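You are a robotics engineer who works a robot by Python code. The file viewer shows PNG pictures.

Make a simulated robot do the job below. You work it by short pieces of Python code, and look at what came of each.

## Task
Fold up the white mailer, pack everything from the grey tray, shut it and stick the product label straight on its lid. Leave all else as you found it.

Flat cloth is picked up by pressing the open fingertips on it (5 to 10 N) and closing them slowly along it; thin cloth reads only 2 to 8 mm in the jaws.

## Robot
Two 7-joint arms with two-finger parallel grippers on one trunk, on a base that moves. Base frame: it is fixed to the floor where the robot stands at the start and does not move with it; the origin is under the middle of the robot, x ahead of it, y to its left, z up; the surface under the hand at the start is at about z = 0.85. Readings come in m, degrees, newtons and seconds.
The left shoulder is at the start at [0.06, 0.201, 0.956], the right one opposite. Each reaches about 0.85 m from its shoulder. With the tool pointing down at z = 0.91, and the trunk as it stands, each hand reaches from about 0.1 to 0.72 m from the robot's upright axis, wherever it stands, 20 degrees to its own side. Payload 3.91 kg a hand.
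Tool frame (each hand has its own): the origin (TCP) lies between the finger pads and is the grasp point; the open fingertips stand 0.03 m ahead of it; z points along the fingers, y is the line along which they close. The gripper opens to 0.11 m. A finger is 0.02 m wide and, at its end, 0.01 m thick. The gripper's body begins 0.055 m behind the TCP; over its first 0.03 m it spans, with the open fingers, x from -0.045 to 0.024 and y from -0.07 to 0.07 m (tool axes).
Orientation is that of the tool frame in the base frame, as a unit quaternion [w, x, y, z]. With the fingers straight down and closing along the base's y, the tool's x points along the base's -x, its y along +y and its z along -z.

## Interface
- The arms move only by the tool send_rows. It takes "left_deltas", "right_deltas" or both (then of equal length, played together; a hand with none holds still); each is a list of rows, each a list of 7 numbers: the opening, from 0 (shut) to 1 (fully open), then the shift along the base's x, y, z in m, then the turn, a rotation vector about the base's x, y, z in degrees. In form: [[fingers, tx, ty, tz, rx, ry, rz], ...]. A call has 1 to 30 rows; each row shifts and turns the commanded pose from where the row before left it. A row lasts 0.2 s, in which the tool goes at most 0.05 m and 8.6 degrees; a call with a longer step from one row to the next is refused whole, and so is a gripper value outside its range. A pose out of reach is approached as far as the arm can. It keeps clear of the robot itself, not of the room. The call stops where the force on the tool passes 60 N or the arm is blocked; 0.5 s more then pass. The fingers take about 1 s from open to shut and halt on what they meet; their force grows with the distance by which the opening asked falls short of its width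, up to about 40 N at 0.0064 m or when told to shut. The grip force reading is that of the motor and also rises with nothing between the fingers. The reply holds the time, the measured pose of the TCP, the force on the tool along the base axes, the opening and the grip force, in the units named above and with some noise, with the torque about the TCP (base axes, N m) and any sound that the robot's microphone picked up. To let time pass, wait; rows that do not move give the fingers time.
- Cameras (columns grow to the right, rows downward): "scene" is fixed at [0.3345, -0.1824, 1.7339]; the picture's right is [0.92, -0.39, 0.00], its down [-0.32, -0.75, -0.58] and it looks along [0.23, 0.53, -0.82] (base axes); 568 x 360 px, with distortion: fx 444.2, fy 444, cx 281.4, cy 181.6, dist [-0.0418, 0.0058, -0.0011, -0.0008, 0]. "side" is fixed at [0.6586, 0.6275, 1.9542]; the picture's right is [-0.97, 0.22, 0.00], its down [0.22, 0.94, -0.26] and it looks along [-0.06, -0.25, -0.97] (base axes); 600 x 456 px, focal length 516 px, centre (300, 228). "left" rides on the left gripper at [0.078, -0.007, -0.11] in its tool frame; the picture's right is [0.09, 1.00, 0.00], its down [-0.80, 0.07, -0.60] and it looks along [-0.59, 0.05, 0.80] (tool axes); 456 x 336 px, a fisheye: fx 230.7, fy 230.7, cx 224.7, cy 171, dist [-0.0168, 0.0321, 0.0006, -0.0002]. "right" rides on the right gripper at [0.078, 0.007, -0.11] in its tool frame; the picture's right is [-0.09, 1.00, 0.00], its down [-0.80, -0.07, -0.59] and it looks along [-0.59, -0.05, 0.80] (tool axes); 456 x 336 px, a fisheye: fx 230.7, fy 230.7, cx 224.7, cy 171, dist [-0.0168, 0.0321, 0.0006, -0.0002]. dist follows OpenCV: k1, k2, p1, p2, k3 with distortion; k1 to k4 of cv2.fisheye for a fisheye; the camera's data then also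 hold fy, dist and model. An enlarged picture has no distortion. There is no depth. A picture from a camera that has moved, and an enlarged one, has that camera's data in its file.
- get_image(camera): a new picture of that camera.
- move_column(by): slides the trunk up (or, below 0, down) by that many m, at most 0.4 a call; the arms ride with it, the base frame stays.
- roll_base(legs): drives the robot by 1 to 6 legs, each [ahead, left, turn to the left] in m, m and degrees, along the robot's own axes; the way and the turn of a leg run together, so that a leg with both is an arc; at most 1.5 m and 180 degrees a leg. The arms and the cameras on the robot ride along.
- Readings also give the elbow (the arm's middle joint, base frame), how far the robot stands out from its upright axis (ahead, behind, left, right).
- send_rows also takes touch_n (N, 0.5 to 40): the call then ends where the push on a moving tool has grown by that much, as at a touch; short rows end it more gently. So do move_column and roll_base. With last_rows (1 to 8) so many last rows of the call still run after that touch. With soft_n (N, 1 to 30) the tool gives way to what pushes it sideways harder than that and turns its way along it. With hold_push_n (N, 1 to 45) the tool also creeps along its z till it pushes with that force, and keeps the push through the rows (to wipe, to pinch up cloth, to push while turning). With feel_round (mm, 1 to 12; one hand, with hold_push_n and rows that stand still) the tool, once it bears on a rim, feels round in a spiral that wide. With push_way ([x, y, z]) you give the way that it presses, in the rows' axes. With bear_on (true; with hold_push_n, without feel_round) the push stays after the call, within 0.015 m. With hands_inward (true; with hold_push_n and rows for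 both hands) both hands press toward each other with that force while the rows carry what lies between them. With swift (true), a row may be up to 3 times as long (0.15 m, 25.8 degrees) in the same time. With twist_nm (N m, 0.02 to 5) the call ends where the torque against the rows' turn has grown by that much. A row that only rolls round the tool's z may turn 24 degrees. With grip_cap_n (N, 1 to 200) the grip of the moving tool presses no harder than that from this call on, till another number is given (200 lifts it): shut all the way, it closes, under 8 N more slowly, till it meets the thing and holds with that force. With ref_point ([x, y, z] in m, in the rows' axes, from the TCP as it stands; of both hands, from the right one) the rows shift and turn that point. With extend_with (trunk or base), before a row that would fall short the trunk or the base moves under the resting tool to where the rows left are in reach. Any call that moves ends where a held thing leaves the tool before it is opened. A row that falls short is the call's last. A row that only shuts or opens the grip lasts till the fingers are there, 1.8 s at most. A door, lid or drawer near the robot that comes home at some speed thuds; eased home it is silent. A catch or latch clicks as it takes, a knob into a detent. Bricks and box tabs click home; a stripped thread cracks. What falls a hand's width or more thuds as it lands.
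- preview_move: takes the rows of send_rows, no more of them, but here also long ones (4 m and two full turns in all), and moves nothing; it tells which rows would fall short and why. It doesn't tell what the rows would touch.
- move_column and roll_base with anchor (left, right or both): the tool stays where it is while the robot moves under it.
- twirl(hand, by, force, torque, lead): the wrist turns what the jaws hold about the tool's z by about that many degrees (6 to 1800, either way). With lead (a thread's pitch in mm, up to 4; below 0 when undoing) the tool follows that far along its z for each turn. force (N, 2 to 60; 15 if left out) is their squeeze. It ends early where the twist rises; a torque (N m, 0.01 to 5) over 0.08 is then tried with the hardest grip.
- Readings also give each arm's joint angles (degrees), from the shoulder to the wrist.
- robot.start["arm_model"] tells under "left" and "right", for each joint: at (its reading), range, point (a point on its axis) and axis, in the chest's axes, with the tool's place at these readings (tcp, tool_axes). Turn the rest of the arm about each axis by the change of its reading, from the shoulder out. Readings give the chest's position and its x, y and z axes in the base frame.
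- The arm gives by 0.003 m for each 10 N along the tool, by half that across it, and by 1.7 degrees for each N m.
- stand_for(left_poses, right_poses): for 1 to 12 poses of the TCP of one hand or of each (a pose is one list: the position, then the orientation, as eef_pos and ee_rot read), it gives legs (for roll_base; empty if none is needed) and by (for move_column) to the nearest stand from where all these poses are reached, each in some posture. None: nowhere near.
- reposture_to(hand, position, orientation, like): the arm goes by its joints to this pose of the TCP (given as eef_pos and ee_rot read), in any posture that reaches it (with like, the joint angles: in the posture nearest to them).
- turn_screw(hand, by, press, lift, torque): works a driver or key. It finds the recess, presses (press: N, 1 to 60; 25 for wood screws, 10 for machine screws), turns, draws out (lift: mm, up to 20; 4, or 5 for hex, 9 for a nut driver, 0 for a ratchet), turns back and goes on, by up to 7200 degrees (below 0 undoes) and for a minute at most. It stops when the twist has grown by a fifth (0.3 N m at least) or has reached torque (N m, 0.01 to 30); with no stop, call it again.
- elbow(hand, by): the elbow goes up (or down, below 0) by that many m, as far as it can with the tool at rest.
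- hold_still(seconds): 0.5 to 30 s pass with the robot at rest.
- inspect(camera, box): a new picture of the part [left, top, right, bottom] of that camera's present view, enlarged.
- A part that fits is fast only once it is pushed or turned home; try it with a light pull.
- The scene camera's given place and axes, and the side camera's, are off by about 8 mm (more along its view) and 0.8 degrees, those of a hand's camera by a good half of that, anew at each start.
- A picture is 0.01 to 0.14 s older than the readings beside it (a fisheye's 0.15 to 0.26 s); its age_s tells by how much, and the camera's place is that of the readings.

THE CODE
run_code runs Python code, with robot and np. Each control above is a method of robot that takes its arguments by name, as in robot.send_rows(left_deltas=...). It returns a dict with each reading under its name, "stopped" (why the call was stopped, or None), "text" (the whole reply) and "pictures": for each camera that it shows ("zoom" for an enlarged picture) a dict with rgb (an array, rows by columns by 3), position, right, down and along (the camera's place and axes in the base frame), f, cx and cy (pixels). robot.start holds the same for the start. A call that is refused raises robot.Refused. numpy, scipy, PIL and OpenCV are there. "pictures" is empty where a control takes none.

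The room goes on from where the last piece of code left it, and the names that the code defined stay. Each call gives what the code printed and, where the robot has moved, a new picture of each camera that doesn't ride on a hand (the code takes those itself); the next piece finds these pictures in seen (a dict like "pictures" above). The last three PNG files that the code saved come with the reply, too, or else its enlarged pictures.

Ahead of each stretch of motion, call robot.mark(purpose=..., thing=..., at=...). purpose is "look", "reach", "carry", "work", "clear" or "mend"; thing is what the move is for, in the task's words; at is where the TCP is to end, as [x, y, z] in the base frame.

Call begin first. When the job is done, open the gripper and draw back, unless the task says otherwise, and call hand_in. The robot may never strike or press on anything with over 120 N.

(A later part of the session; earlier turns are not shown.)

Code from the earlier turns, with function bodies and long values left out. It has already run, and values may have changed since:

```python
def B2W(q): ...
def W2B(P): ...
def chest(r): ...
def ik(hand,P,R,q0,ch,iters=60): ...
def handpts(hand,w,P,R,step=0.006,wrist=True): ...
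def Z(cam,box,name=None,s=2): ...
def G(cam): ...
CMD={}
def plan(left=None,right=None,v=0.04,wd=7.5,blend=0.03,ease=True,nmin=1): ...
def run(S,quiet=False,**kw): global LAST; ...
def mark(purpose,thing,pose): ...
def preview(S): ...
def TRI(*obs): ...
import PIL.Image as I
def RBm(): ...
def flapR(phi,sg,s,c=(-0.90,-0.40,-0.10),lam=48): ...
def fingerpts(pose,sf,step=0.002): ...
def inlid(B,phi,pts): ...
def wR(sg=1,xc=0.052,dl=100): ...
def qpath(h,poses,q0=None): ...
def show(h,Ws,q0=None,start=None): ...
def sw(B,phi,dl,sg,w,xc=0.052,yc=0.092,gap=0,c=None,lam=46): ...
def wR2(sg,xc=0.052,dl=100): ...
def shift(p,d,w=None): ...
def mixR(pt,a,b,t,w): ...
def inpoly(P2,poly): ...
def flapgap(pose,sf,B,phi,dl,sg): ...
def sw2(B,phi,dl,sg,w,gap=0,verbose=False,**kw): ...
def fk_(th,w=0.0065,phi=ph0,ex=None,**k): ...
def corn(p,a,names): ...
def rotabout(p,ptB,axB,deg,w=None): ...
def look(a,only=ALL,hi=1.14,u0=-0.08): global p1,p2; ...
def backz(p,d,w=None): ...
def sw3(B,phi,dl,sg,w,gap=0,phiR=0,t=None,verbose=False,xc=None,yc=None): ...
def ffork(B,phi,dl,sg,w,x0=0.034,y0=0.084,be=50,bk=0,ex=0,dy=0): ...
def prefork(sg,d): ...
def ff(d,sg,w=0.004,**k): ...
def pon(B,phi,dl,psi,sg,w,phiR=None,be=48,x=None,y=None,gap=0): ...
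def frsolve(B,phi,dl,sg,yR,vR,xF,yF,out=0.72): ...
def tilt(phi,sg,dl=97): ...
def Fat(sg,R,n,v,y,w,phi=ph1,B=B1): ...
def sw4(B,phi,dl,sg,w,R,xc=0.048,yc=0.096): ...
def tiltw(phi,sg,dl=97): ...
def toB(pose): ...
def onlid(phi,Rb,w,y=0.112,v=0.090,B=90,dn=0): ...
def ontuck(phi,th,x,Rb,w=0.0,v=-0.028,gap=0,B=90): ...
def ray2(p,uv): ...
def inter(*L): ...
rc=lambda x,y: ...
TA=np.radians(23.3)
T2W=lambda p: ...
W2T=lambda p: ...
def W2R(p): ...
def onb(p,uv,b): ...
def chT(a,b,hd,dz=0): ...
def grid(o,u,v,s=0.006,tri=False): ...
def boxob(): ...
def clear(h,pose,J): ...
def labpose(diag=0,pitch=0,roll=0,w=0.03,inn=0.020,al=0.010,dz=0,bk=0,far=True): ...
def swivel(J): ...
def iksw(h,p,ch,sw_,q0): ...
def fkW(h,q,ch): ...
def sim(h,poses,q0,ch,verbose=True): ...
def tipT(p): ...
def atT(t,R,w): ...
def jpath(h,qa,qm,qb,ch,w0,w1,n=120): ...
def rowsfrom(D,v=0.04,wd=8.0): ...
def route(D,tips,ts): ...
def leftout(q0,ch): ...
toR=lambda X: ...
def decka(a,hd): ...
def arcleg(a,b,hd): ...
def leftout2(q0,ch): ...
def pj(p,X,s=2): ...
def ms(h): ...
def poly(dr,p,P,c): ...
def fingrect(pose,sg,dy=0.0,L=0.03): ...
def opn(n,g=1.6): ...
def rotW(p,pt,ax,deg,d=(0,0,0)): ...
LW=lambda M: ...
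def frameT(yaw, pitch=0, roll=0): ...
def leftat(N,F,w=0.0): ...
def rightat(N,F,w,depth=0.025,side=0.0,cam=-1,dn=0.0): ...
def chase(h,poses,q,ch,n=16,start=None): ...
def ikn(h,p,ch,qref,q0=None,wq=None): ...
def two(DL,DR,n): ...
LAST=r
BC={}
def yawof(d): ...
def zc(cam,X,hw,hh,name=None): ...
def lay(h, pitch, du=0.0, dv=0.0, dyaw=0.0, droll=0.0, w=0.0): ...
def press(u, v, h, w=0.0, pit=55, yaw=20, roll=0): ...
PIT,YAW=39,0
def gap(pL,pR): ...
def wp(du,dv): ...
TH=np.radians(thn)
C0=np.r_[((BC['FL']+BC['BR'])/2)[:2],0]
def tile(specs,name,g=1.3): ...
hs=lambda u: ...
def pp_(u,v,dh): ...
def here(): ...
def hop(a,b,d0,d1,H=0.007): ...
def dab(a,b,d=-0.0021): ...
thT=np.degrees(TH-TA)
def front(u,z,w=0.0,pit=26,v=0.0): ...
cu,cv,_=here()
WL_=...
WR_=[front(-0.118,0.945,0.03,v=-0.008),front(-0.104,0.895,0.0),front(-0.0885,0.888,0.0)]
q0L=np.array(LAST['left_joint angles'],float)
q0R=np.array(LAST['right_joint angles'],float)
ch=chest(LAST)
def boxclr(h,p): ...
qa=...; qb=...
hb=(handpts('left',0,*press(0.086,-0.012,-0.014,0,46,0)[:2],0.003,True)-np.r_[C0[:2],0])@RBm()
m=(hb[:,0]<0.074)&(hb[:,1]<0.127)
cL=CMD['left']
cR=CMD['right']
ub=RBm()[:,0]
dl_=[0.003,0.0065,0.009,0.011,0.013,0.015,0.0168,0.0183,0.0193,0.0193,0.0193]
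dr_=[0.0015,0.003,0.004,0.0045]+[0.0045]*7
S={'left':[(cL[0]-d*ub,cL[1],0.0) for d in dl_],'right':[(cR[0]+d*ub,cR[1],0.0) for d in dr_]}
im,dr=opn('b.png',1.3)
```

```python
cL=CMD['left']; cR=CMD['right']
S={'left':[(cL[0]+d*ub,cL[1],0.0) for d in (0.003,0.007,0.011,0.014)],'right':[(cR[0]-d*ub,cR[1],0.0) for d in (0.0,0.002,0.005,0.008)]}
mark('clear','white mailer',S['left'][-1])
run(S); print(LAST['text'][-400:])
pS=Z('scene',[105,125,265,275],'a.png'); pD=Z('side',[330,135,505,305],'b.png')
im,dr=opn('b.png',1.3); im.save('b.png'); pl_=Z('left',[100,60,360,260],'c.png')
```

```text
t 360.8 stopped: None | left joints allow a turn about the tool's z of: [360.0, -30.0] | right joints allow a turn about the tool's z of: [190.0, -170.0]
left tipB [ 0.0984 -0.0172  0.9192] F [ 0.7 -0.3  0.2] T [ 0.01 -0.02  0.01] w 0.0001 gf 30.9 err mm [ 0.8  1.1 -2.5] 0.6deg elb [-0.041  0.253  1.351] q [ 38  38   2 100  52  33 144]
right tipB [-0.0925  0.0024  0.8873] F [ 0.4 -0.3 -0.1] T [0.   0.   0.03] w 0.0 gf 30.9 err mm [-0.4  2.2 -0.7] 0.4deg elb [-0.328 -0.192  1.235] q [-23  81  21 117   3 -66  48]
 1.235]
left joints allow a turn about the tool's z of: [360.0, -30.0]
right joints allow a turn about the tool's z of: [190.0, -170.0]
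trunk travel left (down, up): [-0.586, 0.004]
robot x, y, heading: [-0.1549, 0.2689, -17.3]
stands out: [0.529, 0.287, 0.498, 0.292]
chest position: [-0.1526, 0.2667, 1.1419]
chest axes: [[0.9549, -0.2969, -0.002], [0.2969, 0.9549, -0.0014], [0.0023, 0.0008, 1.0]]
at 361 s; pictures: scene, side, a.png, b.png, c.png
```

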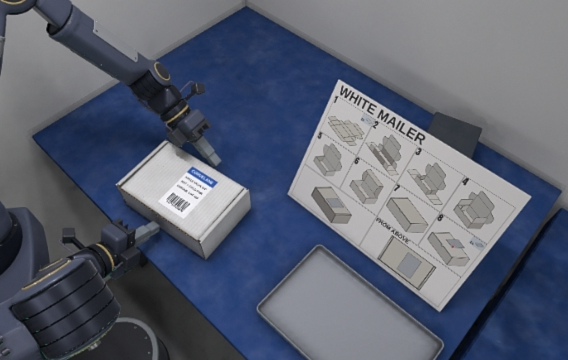

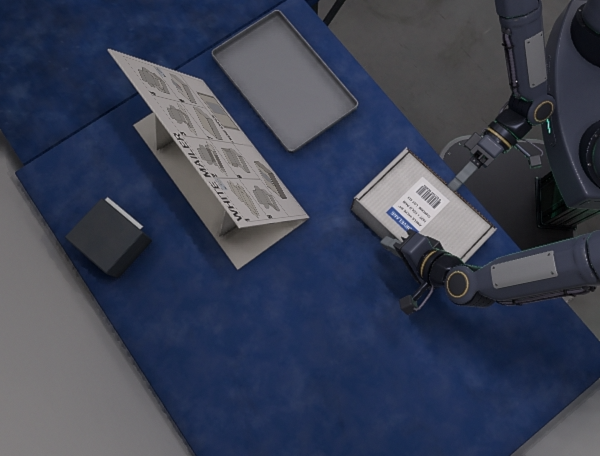

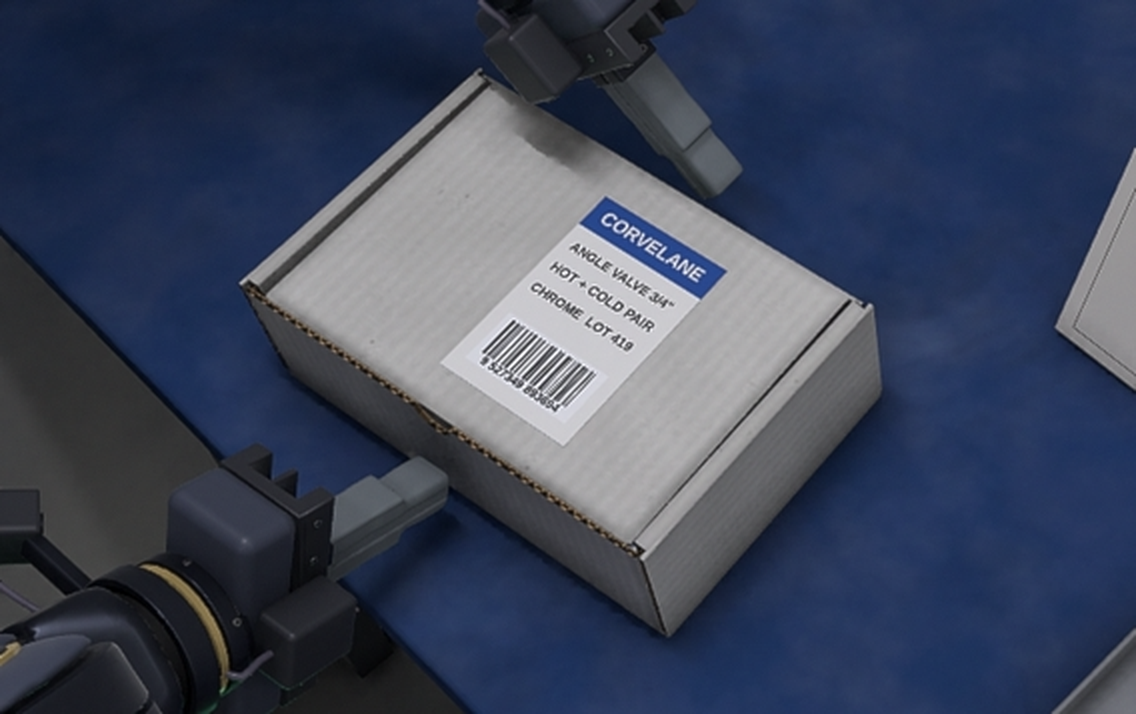

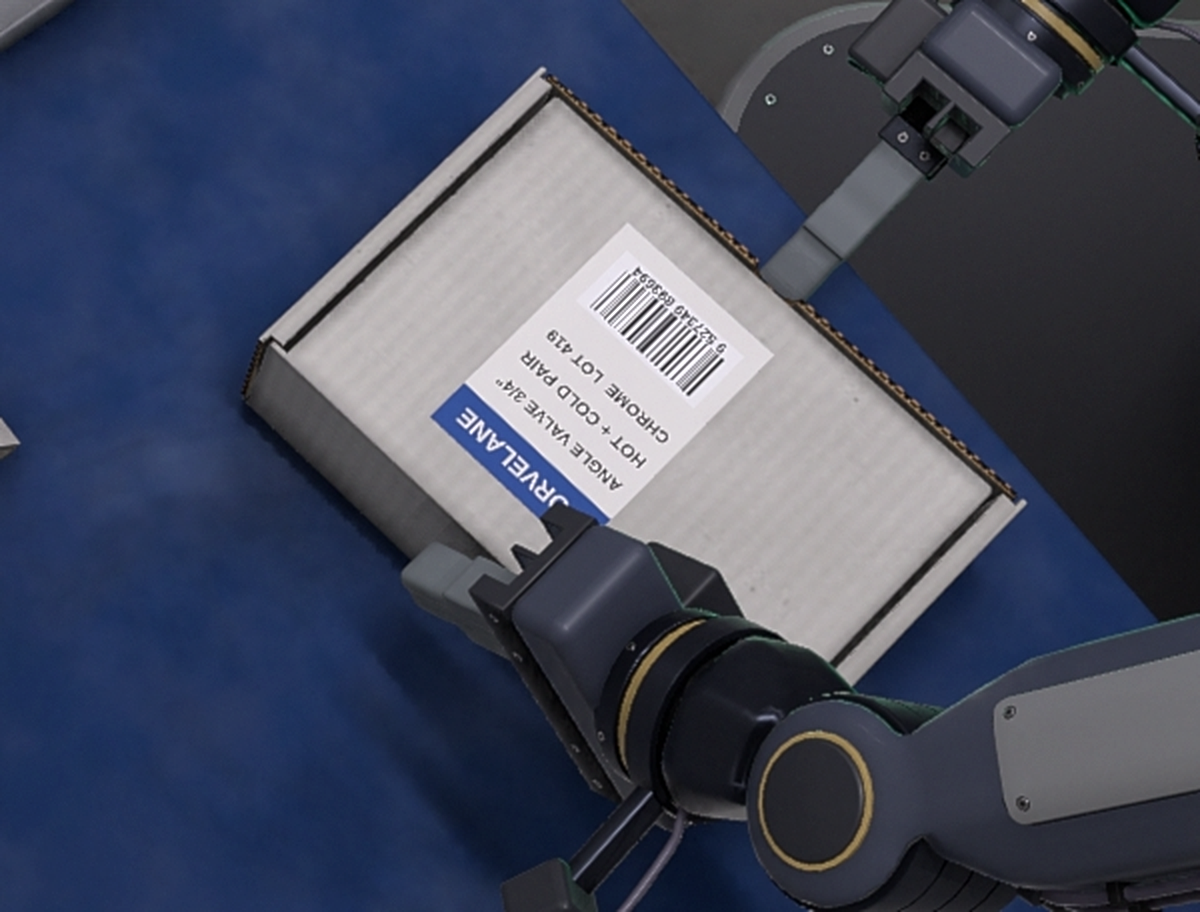

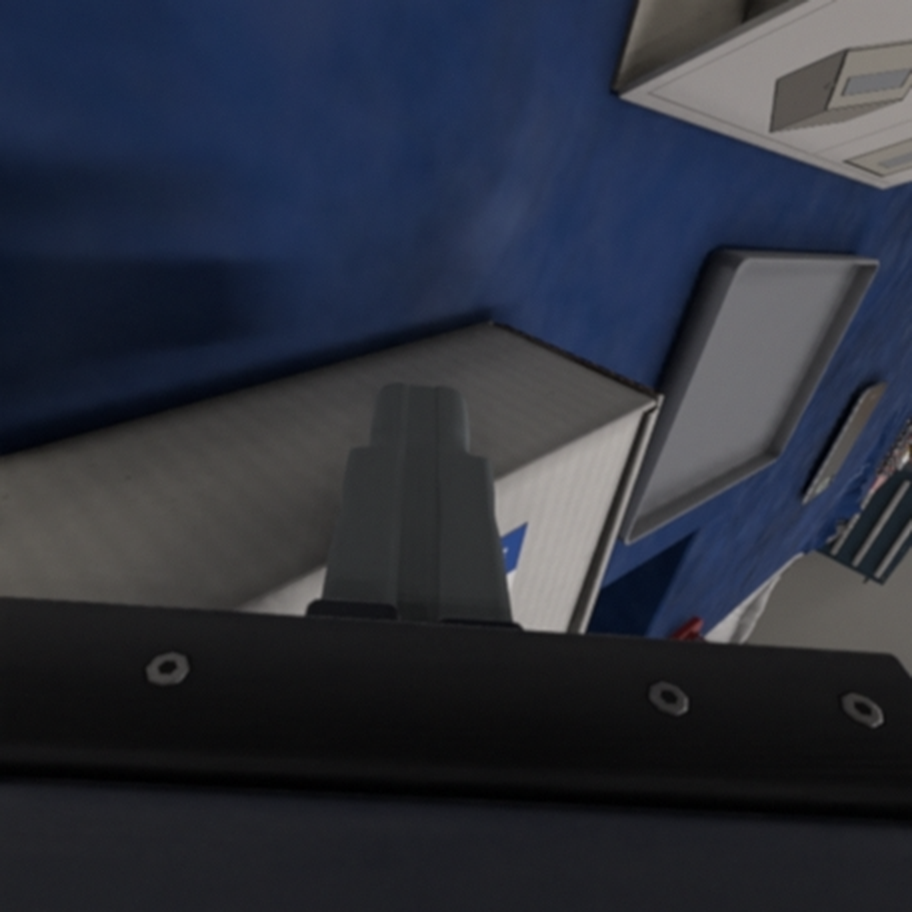

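```python
WL_=[press(0.10,-0.002,0.03,0,45,0),press(0.085,0.06,0.085,0.03,42,0),press(0.05,0.16,0.12,0.09,38,0)]
WR_=[front(-0.112,0.915,0.0),front(-0.14,0.975,0.03,v=-0.01),front(-0.175,1.04,0.09,v=-0.025)]
S=plan(left=WL_,right=WR_,v=0.03,wd=5,blend=0.02); print(len(S['left']))
q0L=np.array(LAST['left_joint angles'],float); q0R=np.array(LAST['right_joint angles'],float); ch=chest(LAST); qa,qb=q0L,q0R; ok=True
for a,b in zip(S['left'],S['right']):
    ra=ik('left',a[0],a[1],qa,ch); rb=ik('right',b[0],b[1],qb,ch); qa,qb=ra[0],rb[0]; Ja=fkW('left',qa,ch)[2]
    cl,cr=boxclr('left',a),boxclr('right',b); bmax=max(W2T(Ja[3])[1],W2T(Ja[5])[1])
    print(cl,np.round(qa).astype(int),round(bmax,3),'|',cr,np.round(qb).astype(int))
    ok&=cl[0]>0.004 and cr[0]>0.004 and bmax<0.62 and ra[1]<0.002 and rb[1]<0.002
print(ok)
if ok:
    mark('clear','white mailer',S['left'][-1]); run(S)
    pS=Z('scene',[105,125,265,275],'a.png'); pD=Z('side',[335,138,505,305],'b.png')
    im,dr=opn('b.png',1.3); im.save('b.png'); pr_=Z('right',[40,0,340,260],'c.png')
```

```text
9
(0.0035, 0.93) [ 38  35   2 101  52  34 145] 0.476 | (0.0133, 0.888) [-23  79  21 119   4 -66  47]
(0.0266, 0.957) [ 37  31   1 102  50  38 148] 0.48 | (0.0258, 0.907) [-23  76  22 123   6 -67  47]
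(0.0474, 0.978) [ 39  27   0 103  49  41 149] 0.488 | (0.0401, 0.924) [-22  72  23 127   8 -67  47]
(0.0664, 0.997) [ 40  23  -1 105  48  45 149] 0.496 | (0.0587, 0.94) [-22  67  25 130  10 -66  47]
(0.0833, 1.014) [ 42  18  -1 106  48  49 149] 0.502 | (0.0764, 0.955) [-22  63  26 133  12 -64  46]
(0.0942, 1.025) [ 45  15  -2 108  47  53 147] 0.508 | (0.0929, 0.966) [-21  58  28 135  14 -63  46]
(0.1038, 1.035) [ 47  11  -4 109  47  58 146] 0.511 | (0.1085, 0.976) [-20  54  29 138  16 -61  46]
(0.1154, 1.044) [ 50   8  -5 110  47  63 145] 0.533 | (0.1242, 0.986) [-20  49  30 139  18 -58  46]
(0.1232, 1.049) [ 51   6  -6 110  46  65 144] 0.545 | (0.132, 0.991) [-19  47  31 140  19 -57  46]
False
at 361 s; pictures: none, as the robot has not moved
```

```python
mark('clear','white mailer',S['left'][-1]); run(S)
pS=Z('scene',[105,125,265,275],'a.png'); pD=Z('side',[335,138,505,305],'b.png')
im,dr=opn('b.png',1.3); im.save('b.png'); pr_=Z('right',[40,0,340,260],'c.png')
```

```text
t 363.5 stopped: None | left joints allow a turn about the tool's z of: [320.0, -20.0] | right joints allow a turn about the tool's z of: [210.0, -240.0]
left tipB [0.0532 0.1286 1.09  ] F [-0.5 -0.   1.2] T [ 0.03 -0.02  0.02] w 0.0899 gf 0.1 err mm [ 3.2  1.6 -2. ] 0.7deg elb [-0.179  0.313  1.448] q [ 49   7  -8 109  46  66 145]
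right tipB [-0.175  -0.0226  1.0395] F [-0.1 -0.  -0.3] T [-0.02  0.02 -0.02] w 0.0897 gf 0.1 err mm [-0.1  2.5 -0.8] 0.6deg elb [-0.458 -0.206  1.385] q [-20  47  31 141  19 -58  46]
at 364 s; pictures: scene, side, a.png, b.png, c.png
```

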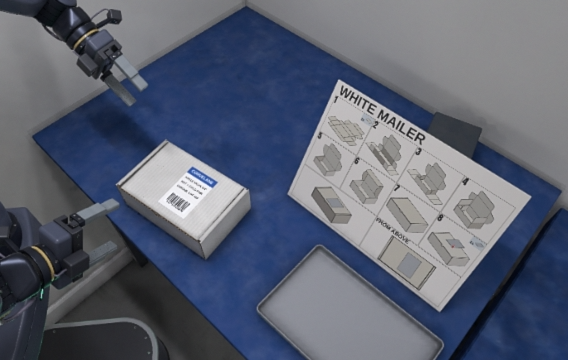

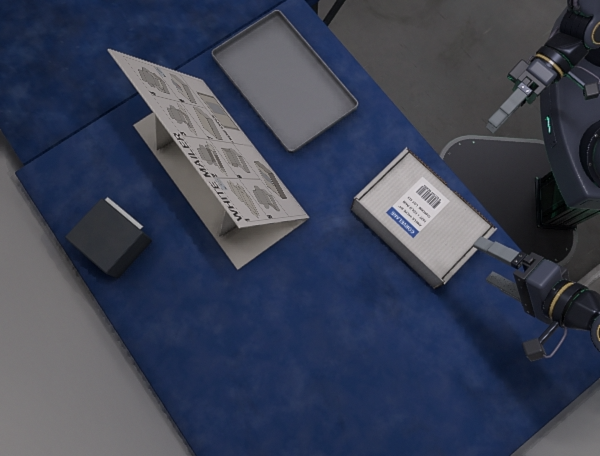

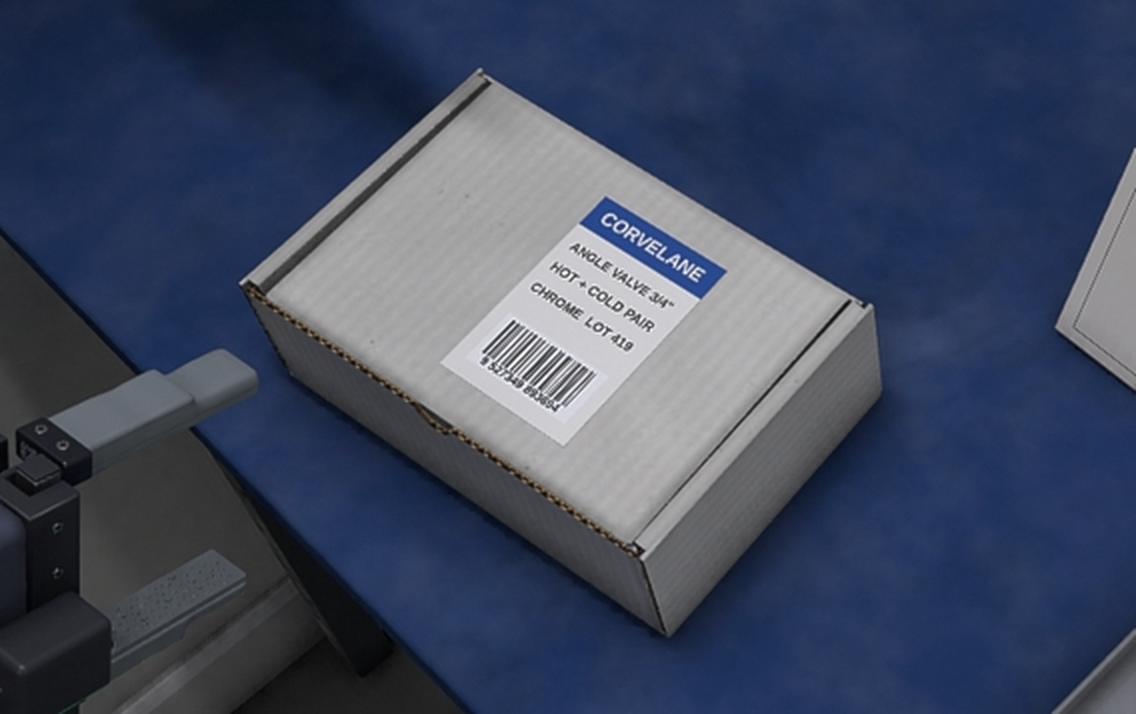

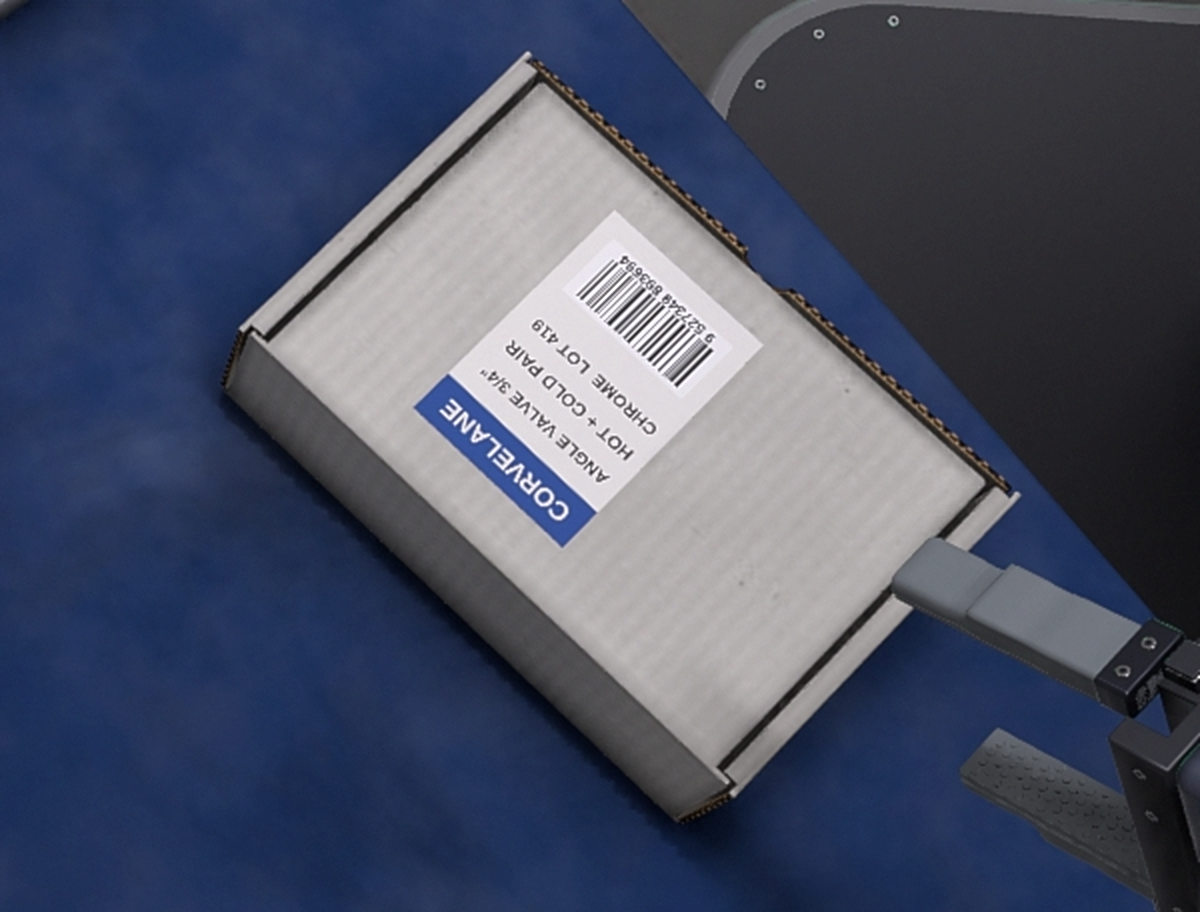

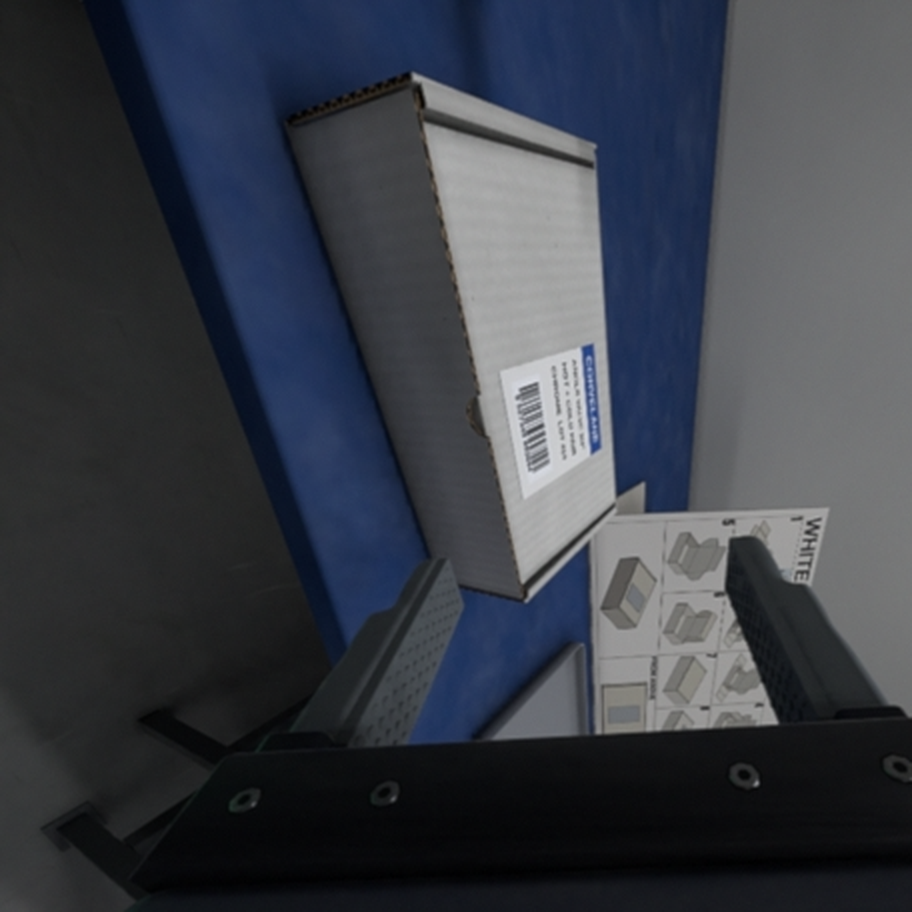

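```python
oc={'FL':((240,282),(1020,495)),'BL':((480,68),(735,797)),'BR':((872,303),(240,326)),'FR':((645,556),(527,52)),
    'lBL':((491,83),(724,769)),'lBR':((848,300),(268,340)),
    'NR':((565,445),(615,210)),'NL':((442,363),(763,344)),'HR':((727,269),(413,407)),'HL':((606,196),(563,548))}
for k,(a,b) in oc.items(): BC[k]=TRI((pS,a),(pD,b))[0]
TH=np.radians(np.mean([yawof(BC['FL']-BC['FR'])-90,yawof(BC['BL']-BC['BR'])-90,yawof(BC['lBL']-BC['lBR'])-90])); C0=np.r_[np.mean([BC[k] for k in('FL','BL','BR','FR')],0)[:2],0]
for k in oc: print(k,np.round(W2B(BC[k]),4))
print('box yaw',np.degrees(TH),'label edges',[round(x-np.degrees(TH),2) for x in (yawof(BC['NL']-BC['NR'])-90,yawof(BC['HL']-BC['HR'])-90,yawof(BC['HR']-BC['NR']),yawof(BC['HL']-BC['NL']))])
print('front corners from table edge',[round(W2T(BC[k])[0]-0.327,3) for k in ('FL','FR')])
ims=[]
for cam in ('scene','side'):
    a=robot.start['pictures'][cam]['rgb'].astype(float); b=G(cam)['rgb'].astype(float); b*=np.median(a)/np.median(b)
    ims.append(I.fromarray(np.clip(np.stack([a.mean(2),b.mean(2),b.mean(2)],2)*1.4,0,255).astype(np.uint8)))
W_=I.new('RGB',(1168,456)); W_.paste(ims[0],(0,0)); W_.paste(ims[1],(568,0)); W_.resize((1752,684),I.LANCZOS).save('a.png')
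```

```text
FL [-0.08   0.124  0.931]
BL [0.0799 0.1245 0.93  ]
BR [ 0.0795 -0.1243  0.9326]
FR [-0.0794 -0.1242  0.9323]
lBL [0.0756 0.1143 0.9297]
lBR [ 0.0754 -0.1134  0.9307]
NR [-0.0572 -0.0572  0.9284]
NL [-0.0573  0.0179  0.9279]
HR [ 0.056  -0.057   0.9319]
HL [0.0559 0.0187 0.9306]
box yaw 31.28186826718517 label edges [np.float64(0.1), np.float64(0.11), np.float64(0.09), np.float64(0.36)]
front corners from table edge [np.float64(0.051), np.float64(0.086)]
at 364 s; pictures: a.png
```

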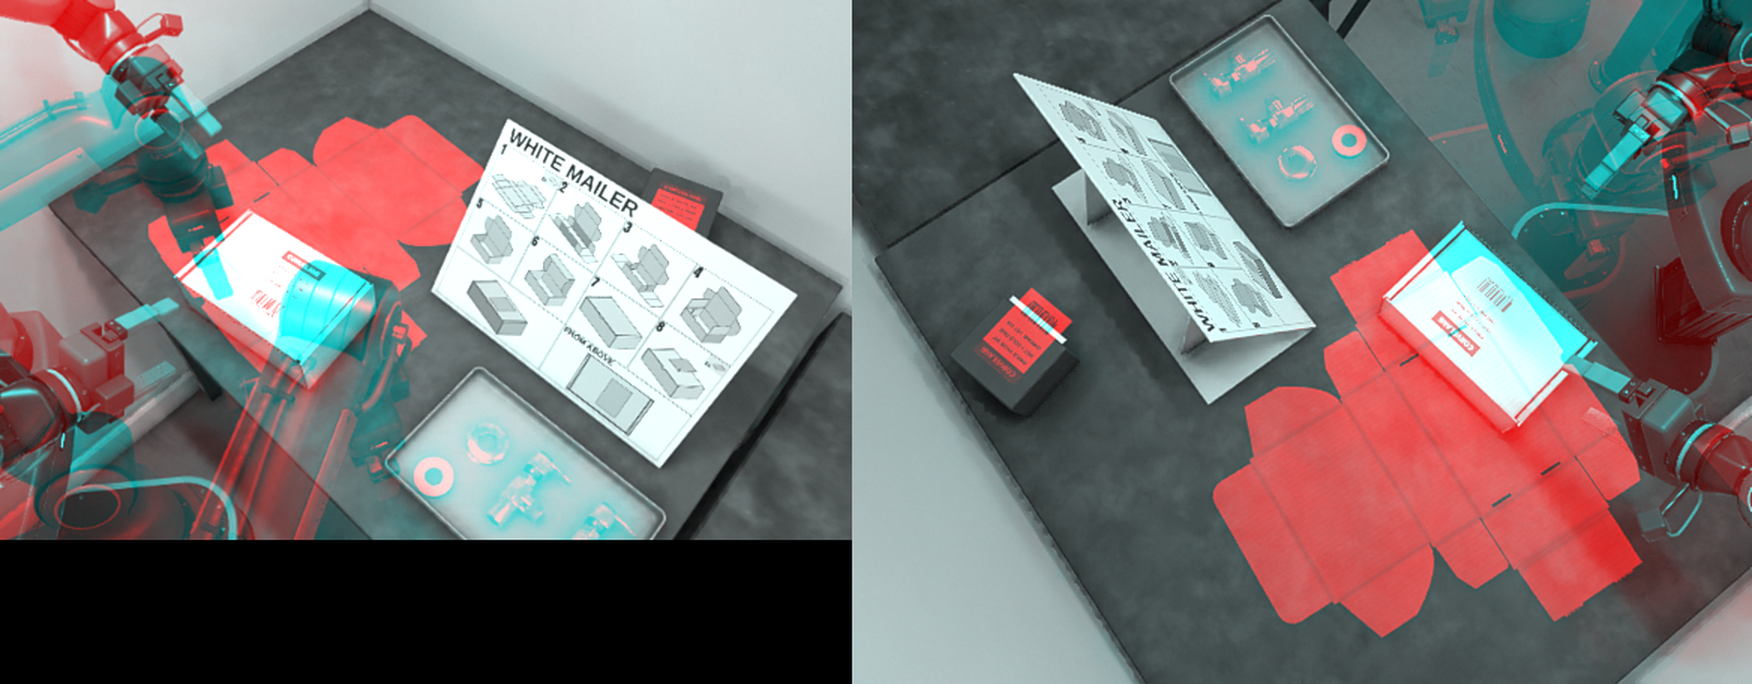

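Request:
hand_in()

```text
Handed in.
```

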